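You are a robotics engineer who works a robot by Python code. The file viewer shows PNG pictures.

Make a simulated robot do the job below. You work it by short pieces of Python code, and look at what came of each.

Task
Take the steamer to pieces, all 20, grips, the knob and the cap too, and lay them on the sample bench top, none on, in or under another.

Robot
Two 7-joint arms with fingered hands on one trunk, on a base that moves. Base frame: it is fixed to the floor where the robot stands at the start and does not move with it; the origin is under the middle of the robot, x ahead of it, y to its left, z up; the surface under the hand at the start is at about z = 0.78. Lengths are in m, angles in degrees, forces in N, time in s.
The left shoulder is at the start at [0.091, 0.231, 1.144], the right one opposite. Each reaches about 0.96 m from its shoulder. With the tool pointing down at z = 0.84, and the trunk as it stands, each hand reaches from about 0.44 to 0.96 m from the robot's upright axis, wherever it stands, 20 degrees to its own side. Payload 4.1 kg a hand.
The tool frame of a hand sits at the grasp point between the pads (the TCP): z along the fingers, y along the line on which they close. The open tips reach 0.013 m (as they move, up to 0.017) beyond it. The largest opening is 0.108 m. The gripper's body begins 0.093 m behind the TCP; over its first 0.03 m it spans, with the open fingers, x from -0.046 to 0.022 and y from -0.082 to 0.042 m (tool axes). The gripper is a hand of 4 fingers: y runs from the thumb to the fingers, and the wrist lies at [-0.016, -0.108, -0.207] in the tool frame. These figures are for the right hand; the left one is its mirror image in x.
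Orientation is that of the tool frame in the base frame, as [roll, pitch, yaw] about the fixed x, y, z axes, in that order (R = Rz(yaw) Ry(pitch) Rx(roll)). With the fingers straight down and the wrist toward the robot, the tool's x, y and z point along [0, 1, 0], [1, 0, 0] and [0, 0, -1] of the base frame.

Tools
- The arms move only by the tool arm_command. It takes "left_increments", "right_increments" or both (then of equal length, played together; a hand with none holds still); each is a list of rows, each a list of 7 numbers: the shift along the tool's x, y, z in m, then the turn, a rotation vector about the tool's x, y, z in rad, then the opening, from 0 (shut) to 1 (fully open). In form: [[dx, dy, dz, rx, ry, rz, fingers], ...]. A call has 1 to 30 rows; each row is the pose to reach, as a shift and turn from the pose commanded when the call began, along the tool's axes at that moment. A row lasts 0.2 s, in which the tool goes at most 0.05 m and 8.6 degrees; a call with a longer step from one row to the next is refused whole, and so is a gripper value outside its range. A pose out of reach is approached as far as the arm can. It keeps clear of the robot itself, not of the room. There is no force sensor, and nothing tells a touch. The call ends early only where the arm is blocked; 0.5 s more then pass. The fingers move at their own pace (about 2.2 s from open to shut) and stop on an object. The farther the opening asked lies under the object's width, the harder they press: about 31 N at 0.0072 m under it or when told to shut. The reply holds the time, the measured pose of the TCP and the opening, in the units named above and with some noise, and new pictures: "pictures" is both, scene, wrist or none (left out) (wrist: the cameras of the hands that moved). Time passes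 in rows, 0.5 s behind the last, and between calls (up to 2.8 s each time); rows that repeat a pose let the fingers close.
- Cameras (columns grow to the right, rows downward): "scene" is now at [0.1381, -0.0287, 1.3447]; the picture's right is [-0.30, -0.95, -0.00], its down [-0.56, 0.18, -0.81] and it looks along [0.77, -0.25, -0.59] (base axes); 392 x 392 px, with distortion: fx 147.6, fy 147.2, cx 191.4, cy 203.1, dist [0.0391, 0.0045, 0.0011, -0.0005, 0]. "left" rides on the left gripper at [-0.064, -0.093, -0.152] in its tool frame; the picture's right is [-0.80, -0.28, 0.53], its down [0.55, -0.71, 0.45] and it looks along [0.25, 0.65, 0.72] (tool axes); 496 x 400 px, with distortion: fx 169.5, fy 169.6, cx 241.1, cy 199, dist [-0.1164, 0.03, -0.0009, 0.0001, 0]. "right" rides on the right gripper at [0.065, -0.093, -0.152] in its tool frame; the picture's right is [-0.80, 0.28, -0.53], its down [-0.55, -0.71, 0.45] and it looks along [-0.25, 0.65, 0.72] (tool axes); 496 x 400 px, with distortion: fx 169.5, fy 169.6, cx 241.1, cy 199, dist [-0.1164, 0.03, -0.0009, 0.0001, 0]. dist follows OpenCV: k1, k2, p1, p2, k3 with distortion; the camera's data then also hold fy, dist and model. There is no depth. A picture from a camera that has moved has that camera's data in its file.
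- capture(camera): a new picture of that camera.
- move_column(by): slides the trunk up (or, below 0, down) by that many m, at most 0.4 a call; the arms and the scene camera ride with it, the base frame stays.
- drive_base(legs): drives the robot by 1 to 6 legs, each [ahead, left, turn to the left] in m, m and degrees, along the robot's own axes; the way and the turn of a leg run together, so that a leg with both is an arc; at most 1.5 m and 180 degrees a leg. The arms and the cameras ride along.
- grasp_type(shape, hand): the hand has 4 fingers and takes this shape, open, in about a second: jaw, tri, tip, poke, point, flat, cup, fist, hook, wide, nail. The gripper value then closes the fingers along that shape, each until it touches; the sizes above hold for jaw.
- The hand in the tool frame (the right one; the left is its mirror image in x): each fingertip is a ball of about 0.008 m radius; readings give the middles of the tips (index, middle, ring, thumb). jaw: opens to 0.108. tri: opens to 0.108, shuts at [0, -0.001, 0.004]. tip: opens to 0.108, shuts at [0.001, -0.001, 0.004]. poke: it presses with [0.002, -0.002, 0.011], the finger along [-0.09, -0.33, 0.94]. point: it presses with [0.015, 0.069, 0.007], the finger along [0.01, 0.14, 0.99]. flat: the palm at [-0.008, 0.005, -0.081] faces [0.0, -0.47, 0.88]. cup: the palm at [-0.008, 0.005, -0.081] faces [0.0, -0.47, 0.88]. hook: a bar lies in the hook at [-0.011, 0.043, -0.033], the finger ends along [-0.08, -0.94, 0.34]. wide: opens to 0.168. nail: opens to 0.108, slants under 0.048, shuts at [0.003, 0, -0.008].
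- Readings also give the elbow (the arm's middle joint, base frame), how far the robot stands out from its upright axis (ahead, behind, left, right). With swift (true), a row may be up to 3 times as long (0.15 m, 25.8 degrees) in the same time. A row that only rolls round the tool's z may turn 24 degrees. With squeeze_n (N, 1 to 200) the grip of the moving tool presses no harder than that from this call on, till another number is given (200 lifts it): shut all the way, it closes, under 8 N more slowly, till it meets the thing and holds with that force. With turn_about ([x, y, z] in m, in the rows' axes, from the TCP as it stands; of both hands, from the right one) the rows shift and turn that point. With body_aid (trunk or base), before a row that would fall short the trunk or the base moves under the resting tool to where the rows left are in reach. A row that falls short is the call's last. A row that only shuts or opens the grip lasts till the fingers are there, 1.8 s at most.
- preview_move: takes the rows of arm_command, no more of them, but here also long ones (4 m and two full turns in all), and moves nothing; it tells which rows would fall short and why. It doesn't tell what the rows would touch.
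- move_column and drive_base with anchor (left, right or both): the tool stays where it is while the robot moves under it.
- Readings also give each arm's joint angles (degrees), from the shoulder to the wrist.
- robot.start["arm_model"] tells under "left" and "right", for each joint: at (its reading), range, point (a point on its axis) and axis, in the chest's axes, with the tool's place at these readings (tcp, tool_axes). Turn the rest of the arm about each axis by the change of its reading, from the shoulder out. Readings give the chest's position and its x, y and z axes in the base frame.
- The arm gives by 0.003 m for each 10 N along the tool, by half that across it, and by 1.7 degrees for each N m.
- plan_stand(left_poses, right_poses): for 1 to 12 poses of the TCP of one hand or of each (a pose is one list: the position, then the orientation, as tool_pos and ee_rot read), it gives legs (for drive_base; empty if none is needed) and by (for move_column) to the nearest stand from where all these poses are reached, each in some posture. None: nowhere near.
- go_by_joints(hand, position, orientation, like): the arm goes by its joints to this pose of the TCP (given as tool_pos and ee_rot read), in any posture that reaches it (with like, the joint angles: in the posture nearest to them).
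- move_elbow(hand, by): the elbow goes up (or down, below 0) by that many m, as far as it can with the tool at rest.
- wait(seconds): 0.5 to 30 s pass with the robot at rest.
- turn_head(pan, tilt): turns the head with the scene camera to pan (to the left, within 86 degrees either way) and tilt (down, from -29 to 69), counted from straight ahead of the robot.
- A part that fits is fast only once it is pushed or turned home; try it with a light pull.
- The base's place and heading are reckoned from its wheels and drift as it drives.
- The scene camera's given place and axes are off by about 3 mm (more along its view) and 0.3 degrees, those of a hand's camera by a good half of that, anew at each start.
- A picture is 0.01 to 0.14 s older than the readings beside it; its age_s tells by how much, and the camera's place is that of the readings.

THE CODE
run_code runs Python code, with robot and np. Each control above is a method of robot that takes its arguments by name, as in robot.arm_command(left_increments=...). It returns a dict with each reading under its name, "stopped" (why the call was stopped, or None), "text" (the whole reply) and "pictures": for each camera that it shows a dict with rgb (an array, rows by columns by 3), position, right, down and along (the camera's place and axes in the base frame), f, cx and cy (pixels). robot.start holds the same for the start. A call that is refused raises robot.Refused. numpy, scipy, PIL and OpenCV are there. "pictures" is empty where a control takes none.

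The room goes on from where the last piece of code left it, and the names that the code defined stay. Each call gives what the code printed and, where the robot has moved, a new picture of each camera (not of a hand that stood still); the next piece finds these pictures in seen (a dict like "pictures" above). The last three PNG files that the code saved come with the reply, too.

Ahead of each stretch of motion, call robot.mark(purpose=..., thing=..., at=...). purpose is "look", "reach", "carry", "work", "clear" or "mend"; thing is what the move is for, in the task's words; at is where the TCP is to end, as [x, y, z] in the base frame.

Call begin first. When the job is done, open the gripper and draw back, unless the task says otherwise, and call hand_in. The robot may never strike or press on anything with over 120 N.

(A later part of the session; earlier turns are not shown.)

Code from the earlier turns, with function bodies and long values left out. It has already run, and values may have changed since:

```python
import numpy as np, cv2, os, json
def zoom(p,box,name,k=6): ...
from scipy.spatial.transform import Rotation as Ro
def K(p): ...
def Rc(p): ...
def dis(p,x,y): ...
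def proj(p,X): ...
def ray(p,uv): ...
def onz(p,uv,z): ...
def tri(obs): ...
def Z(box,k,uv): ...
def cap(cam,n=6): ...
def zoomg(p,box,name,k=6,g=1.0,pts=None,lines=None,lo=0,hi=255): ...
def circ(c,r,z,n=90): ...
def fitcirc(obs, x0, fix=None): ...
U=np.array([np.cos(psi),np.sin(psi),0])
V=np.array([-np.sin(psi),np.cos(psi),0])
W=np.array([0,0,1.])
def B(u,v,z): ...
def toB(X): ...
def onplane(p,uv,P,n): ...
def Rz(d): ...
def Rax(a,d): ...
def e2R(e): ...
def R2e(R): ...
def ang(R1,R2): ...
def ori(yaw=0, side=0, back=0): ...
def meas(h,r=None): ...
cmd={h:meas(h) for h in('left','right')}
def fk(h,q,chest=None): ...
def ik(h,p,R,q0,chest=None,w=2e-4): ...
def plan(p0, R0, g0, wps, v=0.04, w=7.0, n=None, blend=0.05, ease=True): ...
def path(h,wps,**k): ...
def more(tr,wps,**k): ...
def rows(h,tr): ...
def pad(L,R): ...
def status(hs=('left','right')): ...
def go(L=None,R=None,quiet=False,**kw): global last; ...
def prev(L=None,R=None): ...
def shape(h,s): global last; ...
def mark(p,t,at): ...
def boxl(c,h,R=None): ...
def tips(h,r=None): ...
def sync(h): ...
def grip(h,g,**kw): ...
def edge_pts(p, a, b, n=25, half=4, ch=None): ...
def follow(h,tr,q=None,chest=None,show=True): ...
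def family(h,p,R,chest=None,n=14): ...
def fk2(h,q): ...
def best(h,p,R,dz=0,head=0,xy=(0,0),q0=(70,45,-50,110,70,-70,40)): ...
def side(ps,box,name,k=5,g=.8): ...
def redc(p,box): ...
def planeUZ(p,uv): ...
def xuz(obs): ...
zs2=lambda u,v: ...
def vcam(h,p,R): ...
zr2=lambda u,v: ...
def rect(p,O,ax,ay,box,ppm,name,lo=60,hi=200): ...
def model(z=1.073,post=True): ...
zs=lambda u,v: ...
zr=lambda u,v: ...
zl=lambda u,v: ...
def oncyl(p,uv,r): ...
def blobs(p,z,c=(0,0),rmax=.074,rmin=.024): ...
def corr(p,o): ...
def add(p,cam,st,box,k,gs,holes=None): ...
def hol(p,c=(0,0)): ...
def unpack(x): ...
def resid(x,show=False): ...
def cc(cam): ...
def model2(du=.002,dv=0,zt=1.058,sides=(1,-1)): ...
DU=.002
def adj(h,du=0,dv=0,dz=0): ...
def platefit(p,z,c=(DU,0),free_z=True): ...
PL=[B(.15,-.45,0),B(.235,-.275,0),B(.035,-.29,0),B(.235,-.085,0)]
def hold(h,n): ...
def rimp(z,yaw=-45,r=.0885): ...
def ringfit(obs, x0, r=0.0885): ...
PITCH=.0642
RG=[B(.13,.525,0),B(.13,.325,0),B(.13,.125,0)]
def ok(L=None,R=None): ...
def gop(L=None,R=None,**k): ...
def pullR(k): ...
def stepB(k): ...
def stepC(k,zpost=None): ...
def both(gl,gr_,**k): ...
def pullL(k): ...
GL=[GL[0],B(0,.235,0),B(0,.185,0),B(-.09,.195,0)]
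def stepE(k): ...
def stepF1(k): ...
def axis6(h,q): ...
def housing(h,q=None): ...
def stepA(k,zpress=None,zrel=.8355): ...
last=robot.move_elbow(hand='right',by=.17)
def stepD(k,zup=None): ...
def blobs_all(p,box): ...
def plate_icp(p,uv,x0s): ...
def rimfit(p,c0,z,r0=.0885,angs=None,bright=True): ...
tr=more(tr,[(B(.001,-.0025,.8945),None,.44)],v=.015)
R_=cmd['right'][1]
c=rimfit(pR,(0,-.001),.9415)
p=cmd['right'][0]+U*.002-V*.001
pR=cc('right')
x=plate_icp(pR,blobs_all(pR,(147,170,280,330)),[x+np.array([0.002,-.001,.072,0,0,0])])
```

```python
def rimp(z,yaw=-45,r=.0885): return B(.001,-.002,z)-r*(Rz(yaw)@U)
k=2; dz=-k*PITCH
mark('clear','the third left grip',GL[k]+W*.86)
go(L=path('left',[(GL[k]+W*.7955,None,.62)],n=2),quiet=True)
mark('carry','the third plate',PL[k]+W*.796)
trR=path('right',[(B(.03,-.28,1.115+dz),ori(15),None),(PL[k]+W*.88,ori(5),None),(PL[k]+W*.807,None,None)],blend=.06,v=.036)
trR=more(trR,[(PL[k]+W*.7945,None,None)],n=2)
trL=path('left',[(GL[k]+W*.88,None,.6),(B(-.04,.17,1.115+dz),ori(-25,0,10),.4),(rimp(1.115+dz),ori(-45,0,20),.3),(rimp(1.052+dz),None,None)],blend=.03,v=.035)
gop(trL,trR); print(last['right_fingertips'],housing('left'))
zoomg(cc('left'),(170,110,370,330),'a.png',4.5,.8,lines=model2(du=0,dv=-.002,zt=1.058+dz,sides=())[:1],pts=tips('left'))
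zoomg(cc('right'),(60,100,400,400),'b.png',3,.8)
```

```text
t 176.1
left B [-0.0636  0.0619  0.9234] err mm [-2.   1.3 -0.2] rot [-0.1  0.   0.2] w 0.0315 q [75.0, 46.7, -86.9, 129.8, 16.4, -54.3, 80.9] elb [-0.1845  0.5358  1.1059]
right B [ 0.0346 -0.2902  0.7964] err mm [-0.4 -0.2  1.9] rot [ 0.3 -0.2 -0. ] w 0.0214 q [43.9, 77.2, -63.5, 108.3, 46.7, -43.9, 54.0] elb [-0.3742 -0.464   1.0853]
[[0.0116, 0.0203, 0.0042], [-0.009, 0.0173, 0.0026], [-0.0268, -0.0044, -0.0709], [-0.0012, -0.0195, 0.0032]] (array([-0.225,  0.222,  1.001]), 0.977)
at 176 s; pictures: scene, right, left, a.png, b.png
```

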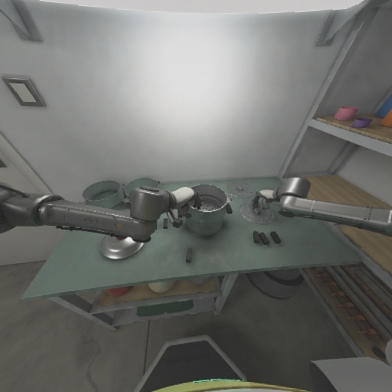

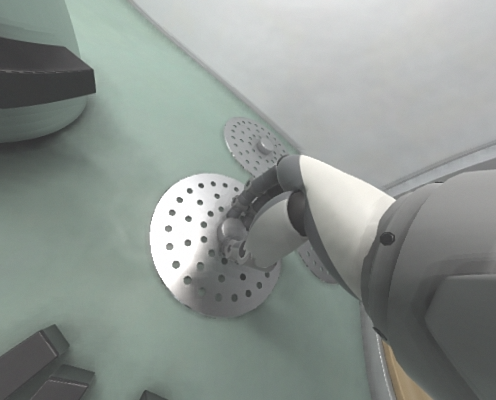

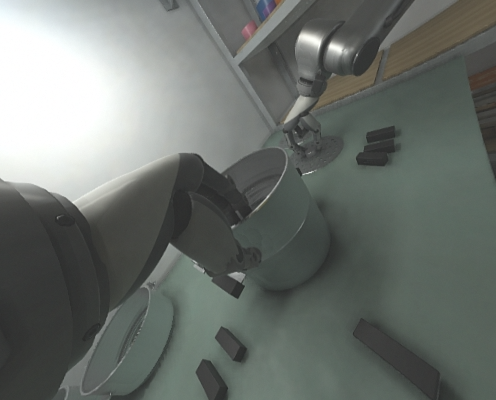

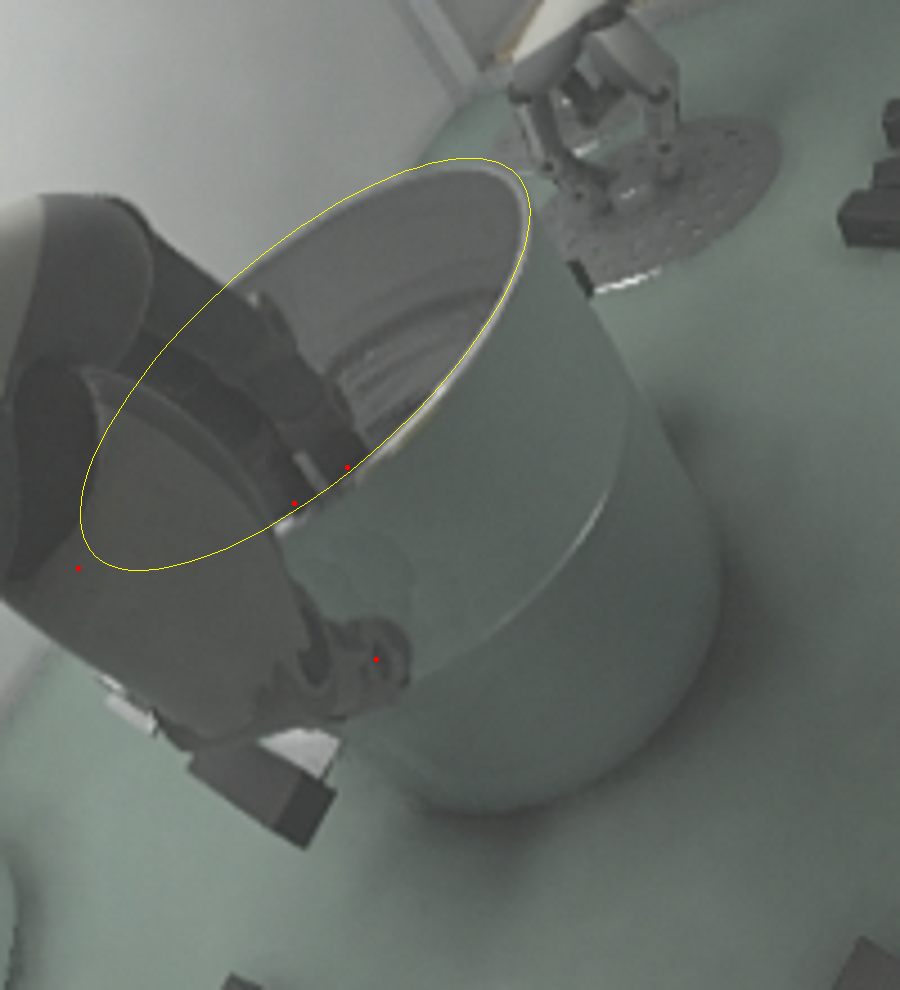

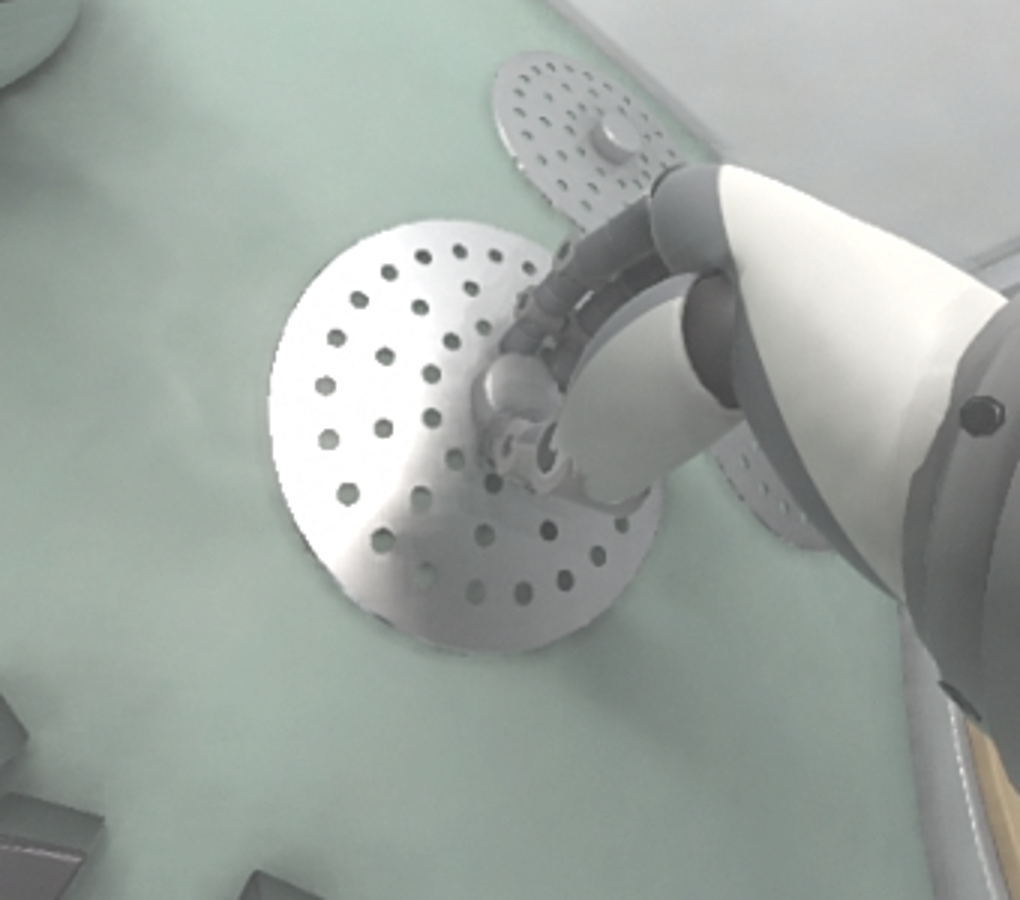

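```python
mark('reach','the third tier',rimp(1.052+dz))
both(0,.48,squeeze_n=30); print(last['left_fingertips'])
mark('carry','the third tier',RG[k]+W*.837)
go(L=path('left',[(rimp(1.102+dz),ori(-45,0,26),None)],v=.014),R=path('right',[(PL[k]+W*.87,None,.55)],v=.02))
zoomg(cc('left'),(170,110,370,330),'a.png',4.5,.8,lines=[circ(B(DU,0,0),.09,1.12+dz)])
zoomg(cc('scene'),(160,145,260,255),'b.png',8,.8,lines=[circ(B(DU,0,0),.09,1.12+dz)])
```

```text
t 178.9
left B [-0.0634  0.0617  0.9234] err mm [-1.8  1.1 -0.2] rot [ 0.   0.1 -0. ] w 0.0007 q [75.1, 46.7, -86.9, 129.8, 16.6, -54.2, 80.7] elb [-0.1845  0.5358  1.1059]
right B [ 0.0358 -0.2901  0.7957] err mm [ 0.8 -0.1  1.2] rot [ 0.3 -0.1  0.1] w 0.0477 q [44.0, 77.1, -63.6, 108.1, 46.9, -43.9, 53.8] elb [-0.3705 -0.4618  1.0892]
[[-0.0041, 0.0053, 0.0032], [0.0094, 0.0063, 0.0036], [0.0266, -0.0052, -0.071], [-0.0011, -0.007, 0.0018]]
t 181.4
left B [-0.0613  0.0605  0.9732] err mm [ 0.3 -0.1 -0.4] rot [0.  0.  0.1] w 0.001 q [74.4, 48.4, -83.1, 132.5, 12.9, -55.0, 81.8] elb [-0.1856  0.5456  1.1133]
right B [ 0.035  -0.2898  0.8698] err mm [ 0.   0.2 -0.2] rot [0.3 0.2 0. ] w 0.0588 q [49.3, 81.8, -61.4, 112.4, 55.6, -48.6, 50.7] elb [-0.3782 -0.4668  1.1327]
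at 181 s; pictures: scene, right, left, a.png, b.png
```

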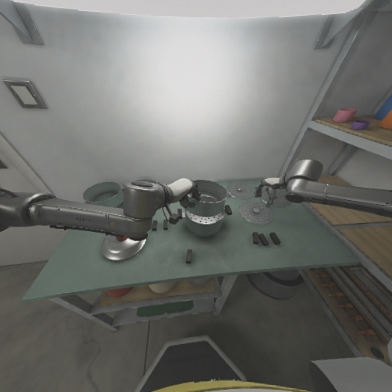

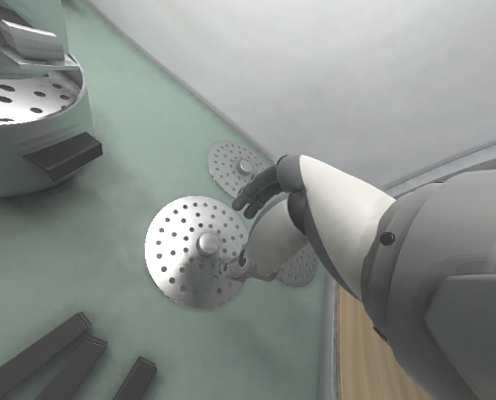

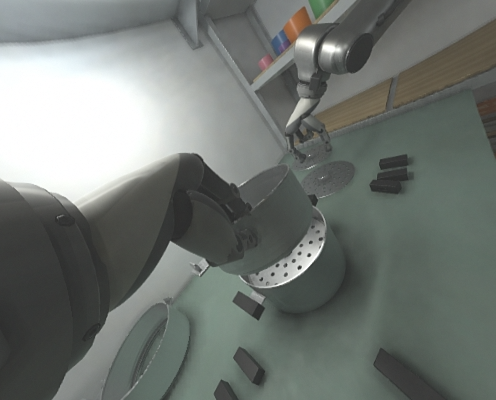

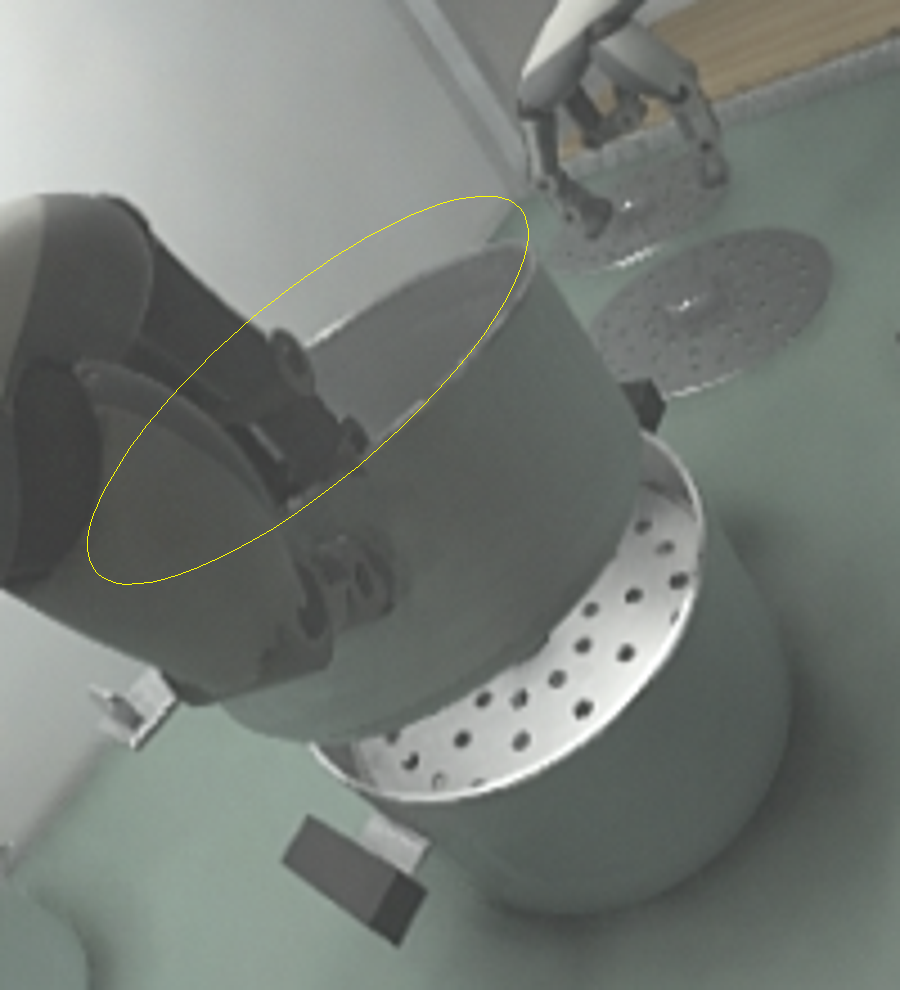

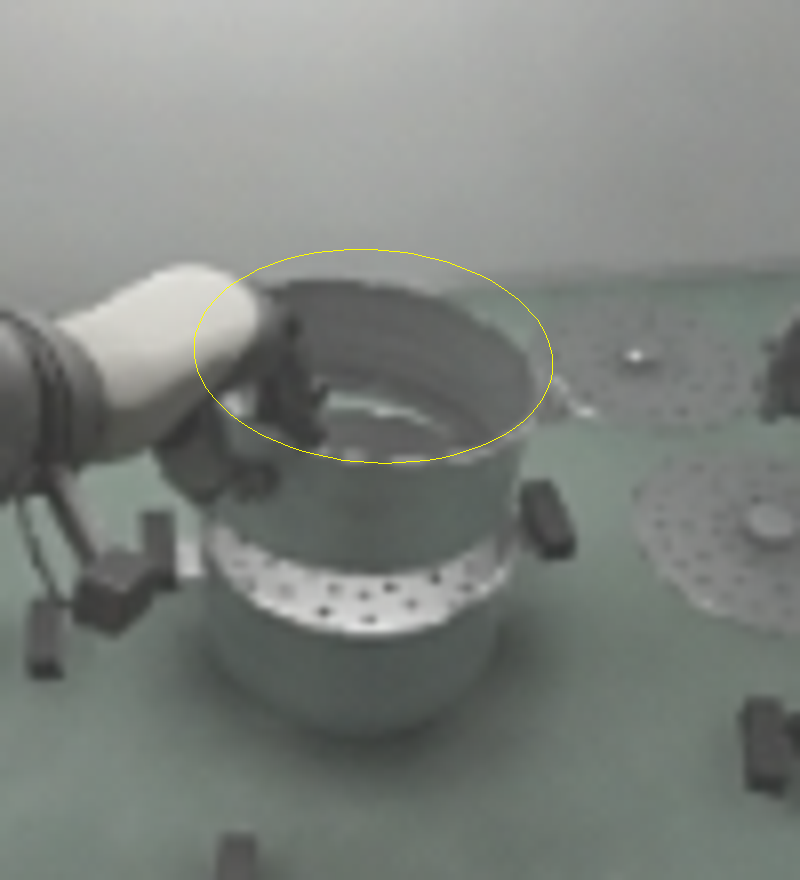

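```python
pL,pS,pR=cc('left'),cc('scene'),cc('right')
obs=[(pL,np.array(Z((170,110),4.5,q))) for q in[(295,500),(400,425),(470,355),(520,290),(528,255),(500,244),(420,277),(320,336)]]+[(pS,np.array(Z((160,145),8,q))) for q in[(290,281),(380,285),(460,310),(520,360),(535,405),(490,452),(420,460),(350,455)]]
x,P=ringfit(obs,[0,0,.98,.1,.1])
pt,Rt=meas('left'); ring_c=Rt.T@(B(*x[:3])-pt); ring_n=Rt.T@(Ro.from_rotvec(x[3]*U+x[4]*V).as_matrix()@W); print(ring_c,ring_n)
for yaw,side_,back in((0,0,22),(0,0,26),(0,0,30),(0,0,33),(-10,0,30)):
    R=ori(yaw,side_,back); n=R@ring_n; c=R@ring_c
    q,e=ik('left',RG[2]+W*.84,R,np.array([58.5,54.9,-78.6,104.6,6.9,-58.9,93.2]))
    print(yaw,back,'centre off',np.round([c@U,c@V,c[2]],3),'normal',np.round([n@U,n@V],3),q.round(0),housing('left',q))
zoomg(pL,(170,110,370,330),'a.png',4.5,.8,lines=[P])
```

```text
ring [0.0049 0.0026 0.9795] tilt about U,V [6.9 5.4] rms 0.28
[0.0057 0.0816 0.0328] [-0.018   0.5696 -0.8218]
0 22 centre off [0.088 0.006 0.   ] normal [ 0.22  -0.018] [ 66.  29. -81.  92.   9. -72.  95.] (array([-0.088,  0.146,  0.908]), 0.887)
0 26 centre off [0.088 0.006 0.006] normal [ 0.152 -0.018] [ 65.  29. -82.  92.   4. -73.  97.] (array([-0.092,  0.15 ,  0.893]), 0.873)
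0 30 centre off [0.087 0.006 0.012] normal [ 0.082 -0.018] [ 63.  29. -82.  91.  -2. -73.  99.] (array([-0.095,  0.153,  0.877]), 0.859)
0 33 centre off [0.086 0.006 0.017] normal [ 0.03  -0.018] [ 62.  29. -83.  91.  -7. -73. 100.] (array([-0.096,  0.156,  0.865]), 0.849)
-10 30 centre off [ 0.087 -0.01   0.012] normal [ 0.078 -0.032] [ 62.  33. -82.  93.  -4. -61.  95.] (array([-0.087,  0.188,  0.876]), 0.859)
at 181 s; pictures: a.png
```

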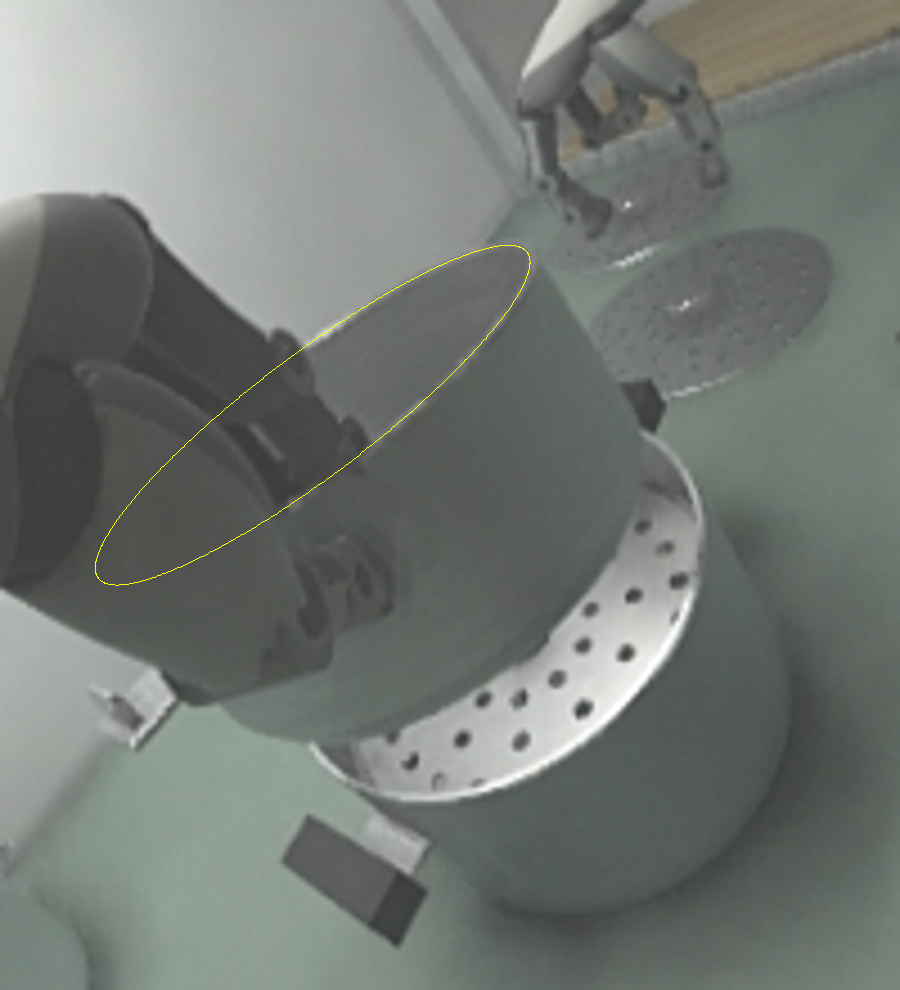

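```python
RG[2]=B(.141,.117,0)
trL=path('left',[(B(.02,.085,.995),ori(-32,0,31),None),(RG[2]+W*.985,ori(-12,0,31),None),(RG[2]+W*.885,ori(-12,0,28),None)],blend=.04,v=.032,w=5)
trR=path('right',[(B(.02,-.2,.93),ori(0),.68),(B(DU,-.1144,.925),ori(0),.68),(B(DU,-.1144,1.085-3*PITCH),None,None)],blend=.03,v=.03,n=len(trL)-5)
trR=hold('right',5)+trR
gop(trL,trR); print(housing('left'))
pL,pS,pR=cc('left'),cc('scene'),cc('right')
pt,Rt=meas('left'); cen=pt+Rt@ring_c; nn=Rt@ring_n; e1=np.cross(nn,V); e1/=np.linalg.norm(e1); e2=np.cross(nn,e1); t=np.linspace(0,2*np.pi,60)
P=cen+.0885*(np.outer(np.cos(t),e1)+np.outer(np.sin(t),e2)); print(toB(cen))
zoomg(pS,(110,155,260,255),'a.png',7,.8,lines=[P,circ(B(.228,.308,0),.09,.8545)])
zoomg(pR,(10,10,300,340),'b.png',3.3,.8,lines=model2(zt=1.058-3*PITCH)+[P],pts=tips('right'))
uv=blobs_all(pR,(20,130,210,275)); xp=plate_icp(pR,uv,[[.002,0,z,0,0,0] for z in(.82,.835,.85,.86)])
```

```text
t 185.0
left B [0.1403 0.1169 0.8843] err mm [-0.7 -0.1 -0.7] rot [-0.2  0.1  0.1] w 0.0001 q [67.3, 35.9, -81.7, 98.1, 3.8, -62.1, 92.6] elb [-0.1787  0.4821  1.0454]
right B [ 0.0032 -0.1151  0.8934] err mm [ 1.2 -0.7  1. ] rot [0.1 0.1 0. ] w 0.0728 q [55.8, 66.3, -63.2, 127.1, 41.7, -75.5, 76.8] elb [-0.298  -0.4169  1.0932]
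(array([-0.086,  0.185,  0.93 ]), 0.912)
[0.2271 0.1044 0.8936]
n 40 centre [0.0022 0.0003 0.8398] rot [ 0.3 -0.1  0.2] median 0.12
at 185 s; pictures: scene, right, left, a.png, b.png
```

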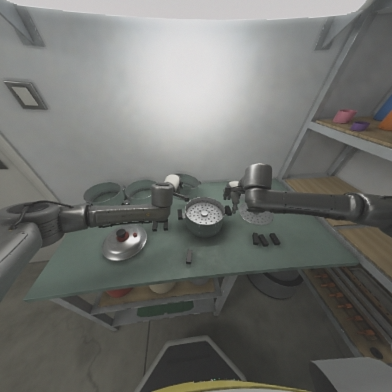

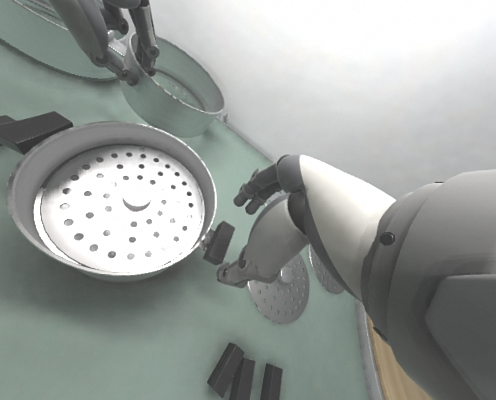

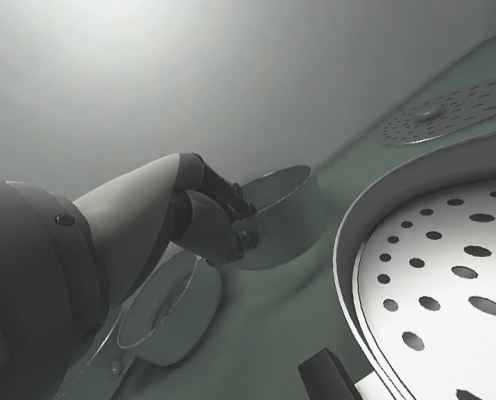

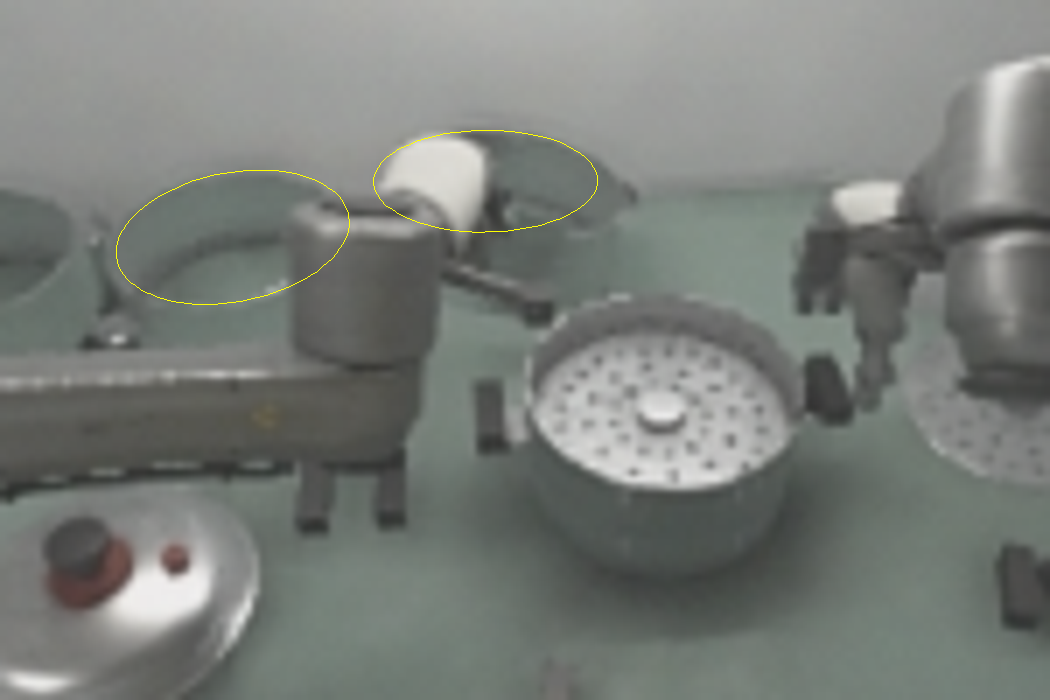

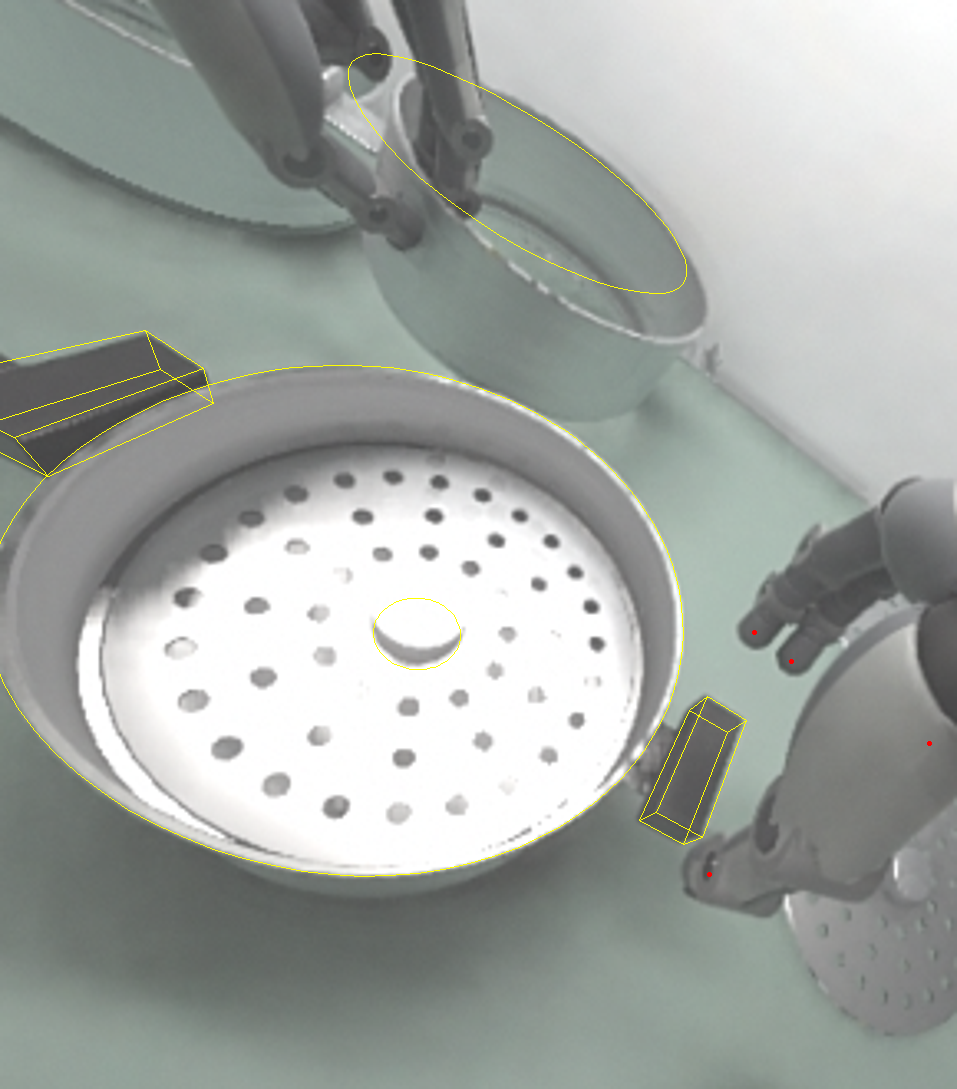

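```python
obs=[(pR,np.array(Z((10,10),3.3,q))) for q in[(403,78),(397,120),(420,175),(470,228),(545,292),(620,332),(680,340),(706,305),(685,230),(620,155),(520,98)]]+[(pL,np.array(q)) for q in[(243,184),(270,173),(300,165.5),(311,169),(304,182),(283,198),(260,210)]]
x,P=ringfit(obs,[.22,.09,.89,0,.1])
zoomg(pL,(190,130,350,300),'a.png',6,.6,lines=[P])
zoomg(pR,(90,10,250,160),'b.png',6,.8,lines=[P])
pt,Rt=meas('left'); ring_c=Rt.T@(B(*x[:3])-pt); ring_n=Rt.T@(Ro.from_rotvec(x[3]*U+x[4]*V).as_matrix()@W); print(ring_c,ring_n,last['left_fingertips'])
```

```text
ring [0.2221 0.0799 0.8926] tilt about U,V [11.7  3.7] rms 1.86
[-0.0194  0.0813  0.0339] [-0.189   0.5509 -0.8129] [[-0.0131, 0.0049, 0.0029], [0.0093, 0.0068, 0.0057], [0.0266, -0.0052, -0.071], [-0.0004, -0.0085, 0.0015]]
at 185 s; pictures: a.png, b.png
```

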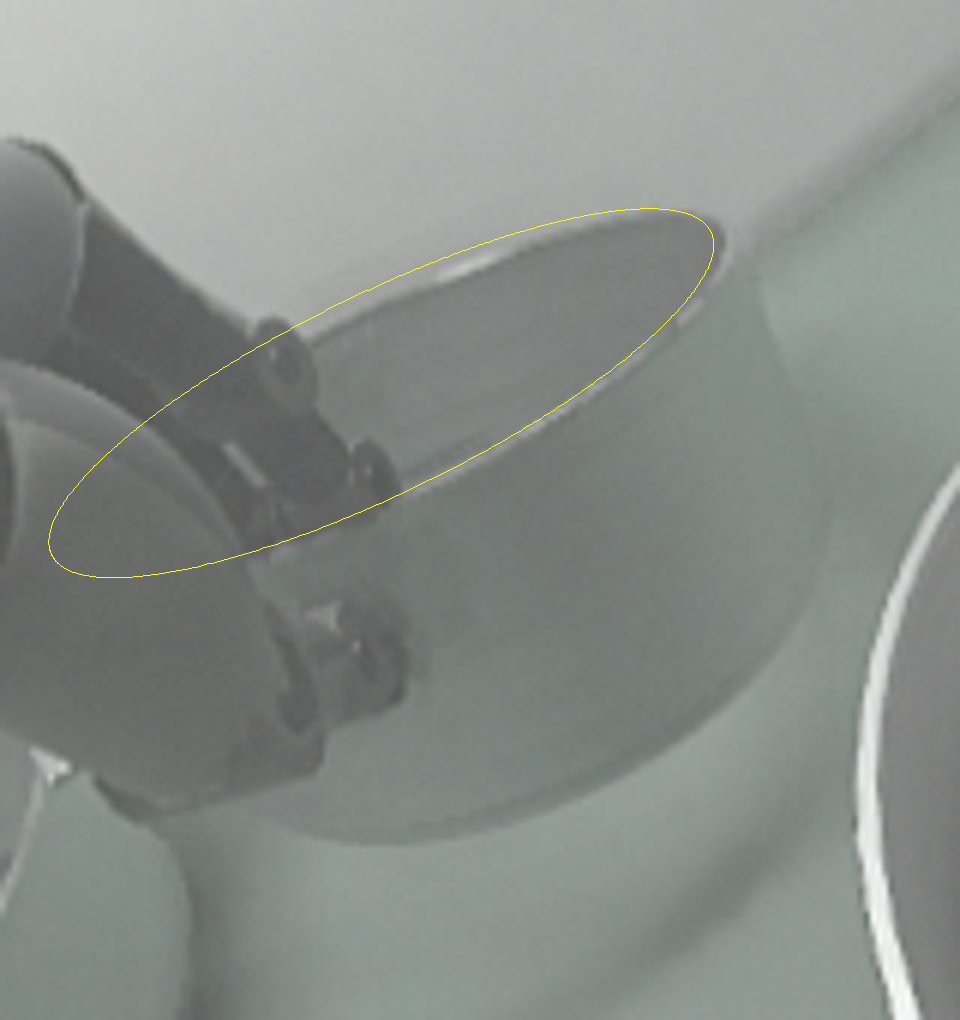

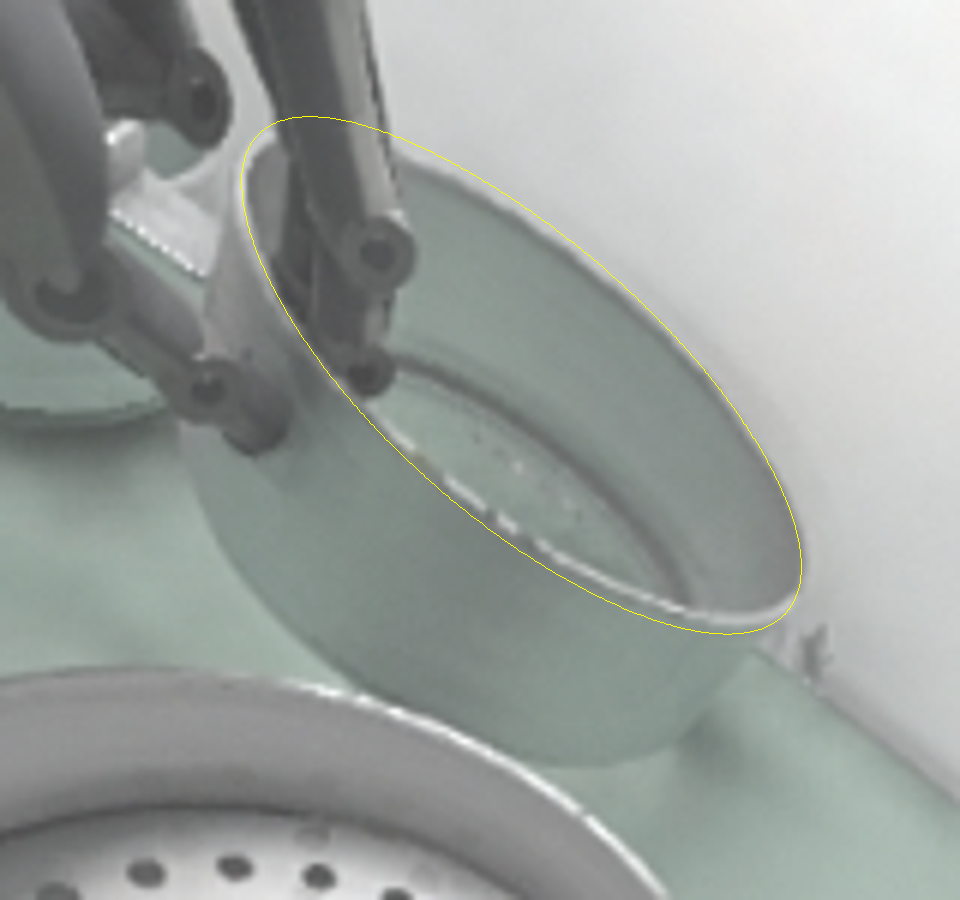

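```python
pR=cc('right'); pL=cc('left'); pS=cc('scene')
zoomg(pR,(90,10,250,160),'b.png',6,.8)
zoomg(pL,(90,130,350,400),'a.png',4,.6,lines=[circ(B(.228,.308,0),.09,.8545)])
zoomg(pS,(160,160,220,205),'c.png',16,.8)
q=Z((90,10),6,(812,668)); print([toB(onz(pR,q,z)).round(3) for z in(.84,.85,.86)])
q2=Z((110,155),7,(630,195)); print(toB(tri([(pR,q),(pS,q2)])[0]))
q=Z((90,10),6,(115,205)); print([toB(onz(pR,q,z)).round(3) for z in(.88,.89,.90)])
```

```text
[array([ 0.267, -0.019,  0.84 ]), array([ 0.25 , -0.021,  0.85 ]), array([ 0.233, -0.022,  0.86 ])]
[ 0.2662 -0.019   0.8405]
[array([0.173, 0.185, 0.88 ]), array([0.157, 0.171, 0.89 ]), array([0.142, 0.157, 0.9  ])]
at 185 s; pictures: b.png, a.png, c.png
```

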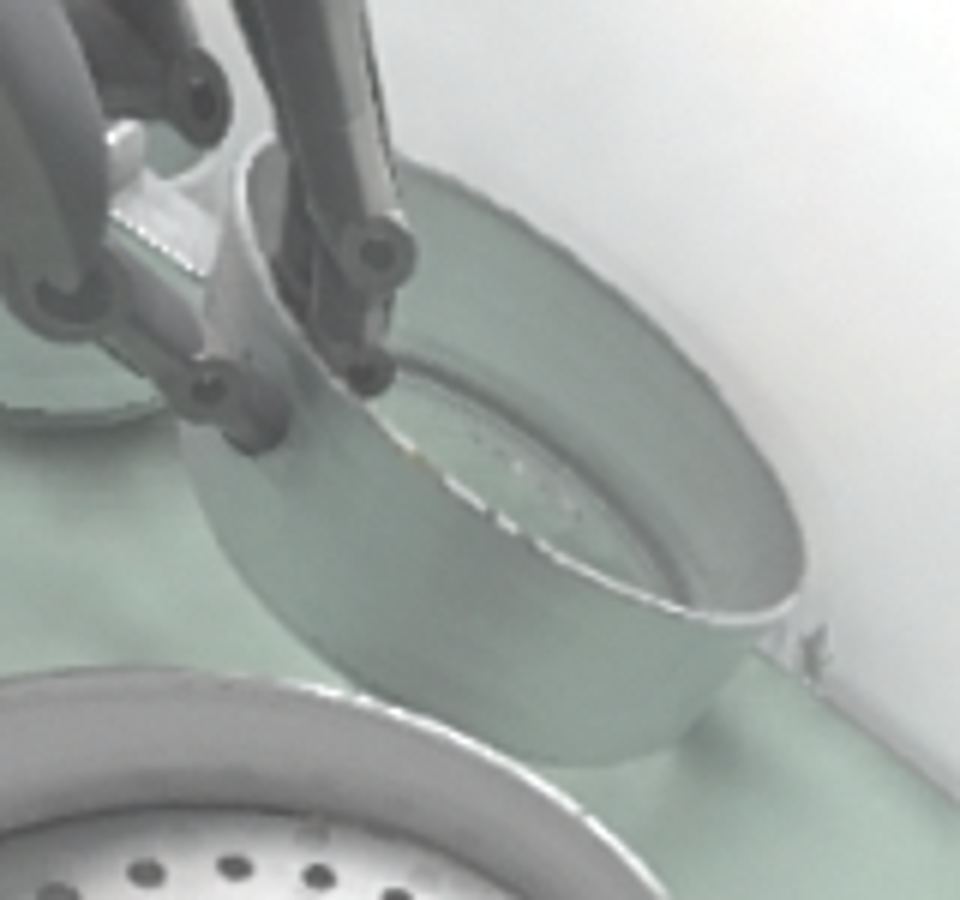

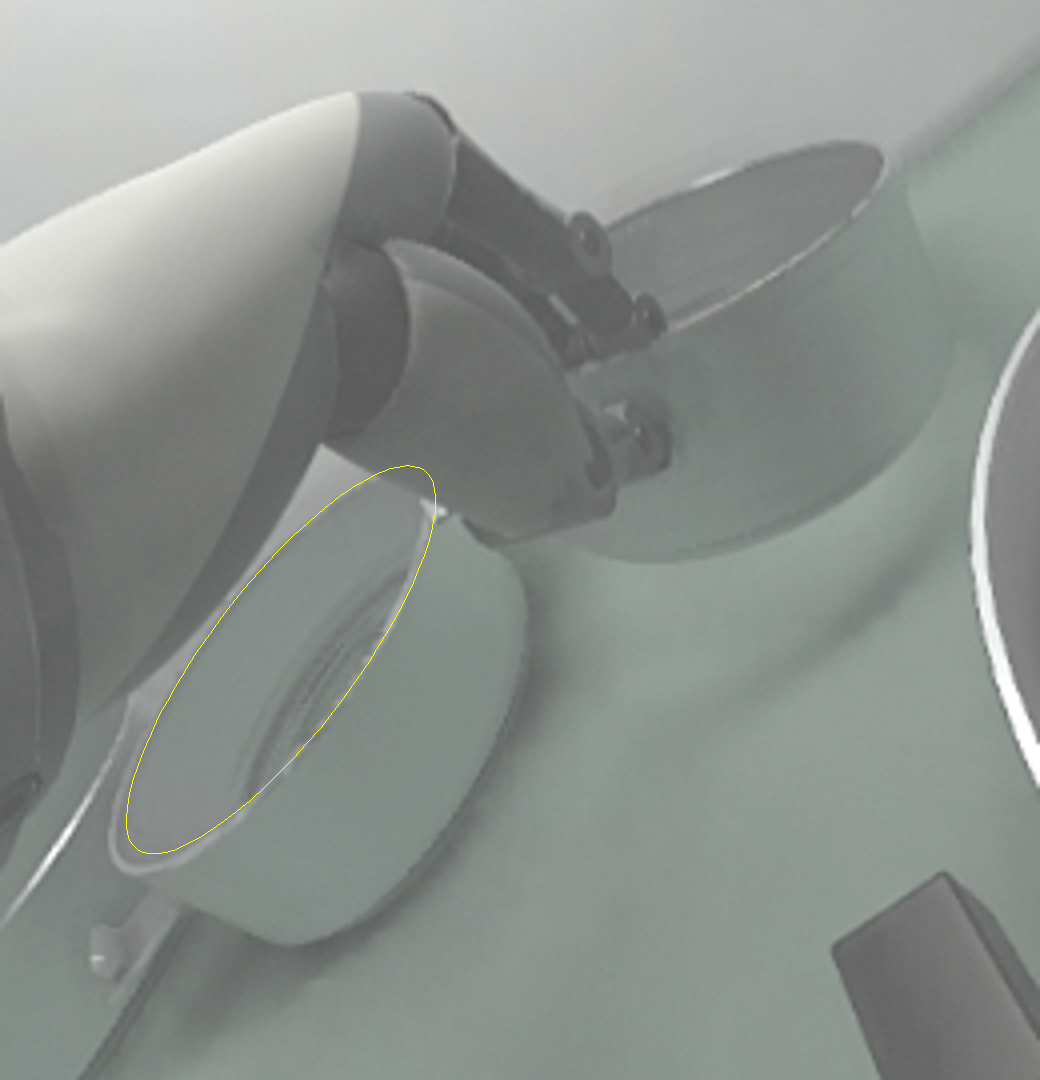

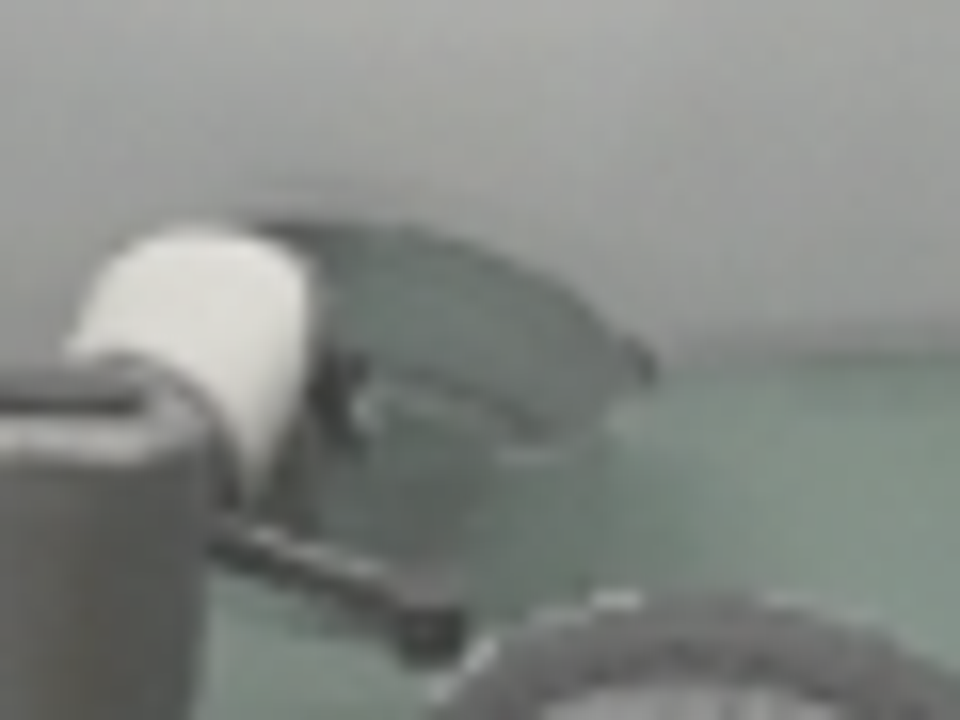

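```python
RG[2]=B(.142,.117,0)
tr=path('left',[(RG[2]+W*.868,ori(2,6,26),None)],w=5,n=4); tr=more(tr,[(RG[2]+W*.838,ori(2,4,23),None)],n=4)
gop(tr); print(housing('left'),last['left_fingertips'])
pR=cc('right'); pL=cc('left')
ls=[circ(B(.227,.103,0),.0885,.8545)]
zoomg(pR,(70,10,250,170),'b.png',6,.8,lines=ls)
zoomg(pL,(130,110,370,380),'a.png',4,.6,lines=ls)
```

```text
t 187.3
left B [0.1416 0.1168 0.8365] err mm [-0.4 -0.2 -1.5] rot [-0.3  0.1 -0.1] w 0.0026 q [64.1, 29.0, -79.8, 92.1, 6.3, -72.5, 98.8] elb [-0.178   0.4488  1.0091]
(array([-0.091,  0.147,  0.902]), 0.881) [[-0.0039, 0.0054, 0.0024], [0.0096, 0.004, 0.0034], [0.0266, -0.0052, -0.071], [-0.0015, -0.0069, 0.0003]]
at 187 s; pictures: scene, left, b.png, a.png
```

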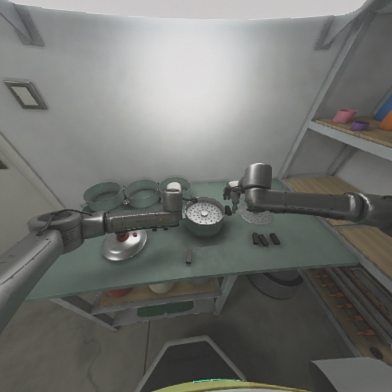

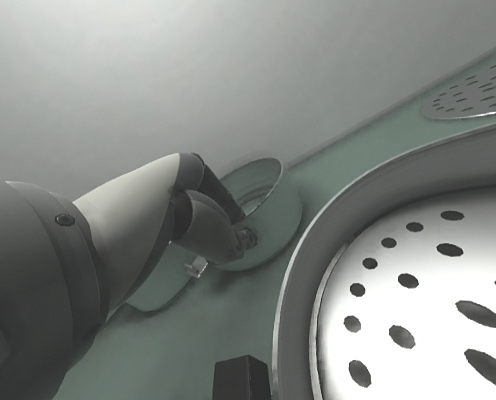

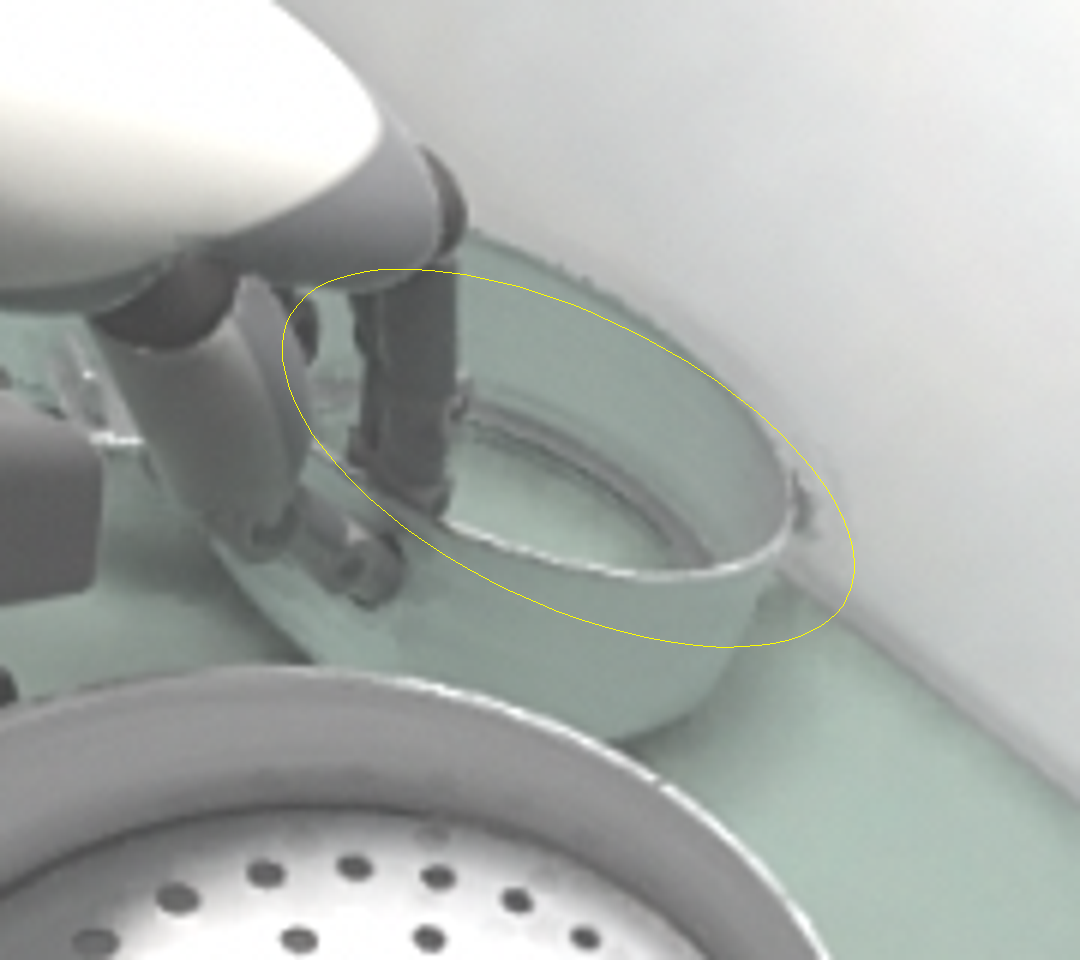

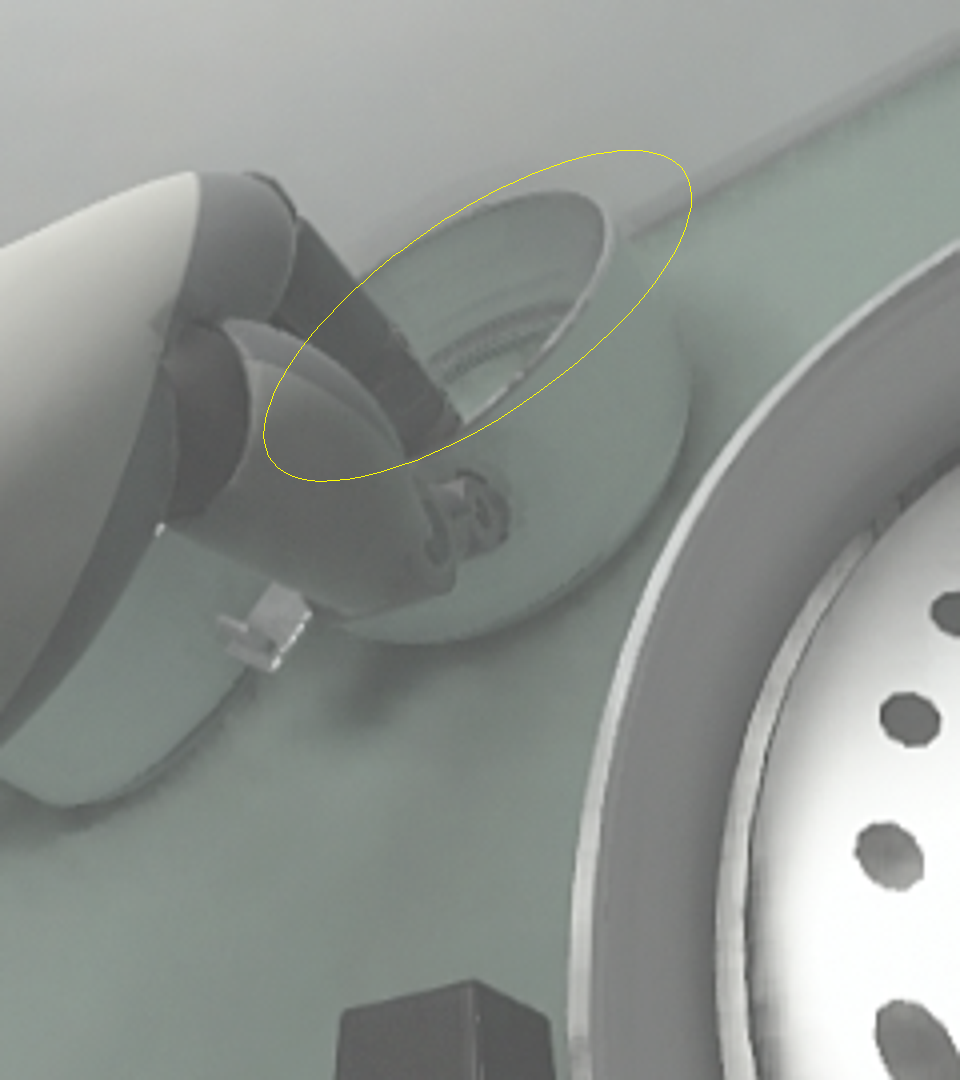

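```python
obs=[(pR,np.array(Z((70,10),6,q))) for q in[(480,228),(600,283),(720,367),(785,470),(785,530),(740,565),(650,578),(550,560),(450,527)]]+[(pL,np.array(Z((130,110),4,q))) for q in[(370,272),(460,215),(550,189),(600,205),(610,250),(575,315),(520,378),(470,422)]]
x,P=ringfit(obs,[.23,.13,.855,0,0])
zoomg(pR,(70,10,250,170),'b.png',6,.8,lines=[P])
zoomg(cc('scene'),(75,165,205,225),'a.png',9,.7,lines=[P,circ(B(.226,.31,0),.0885,.8545)])
```

```text
ring [0.2316 0.1324 0.8545] tilt about U,V [ 1.  -0.6] rms 1.07
at 187 s; pictures: b.png, a.png
```

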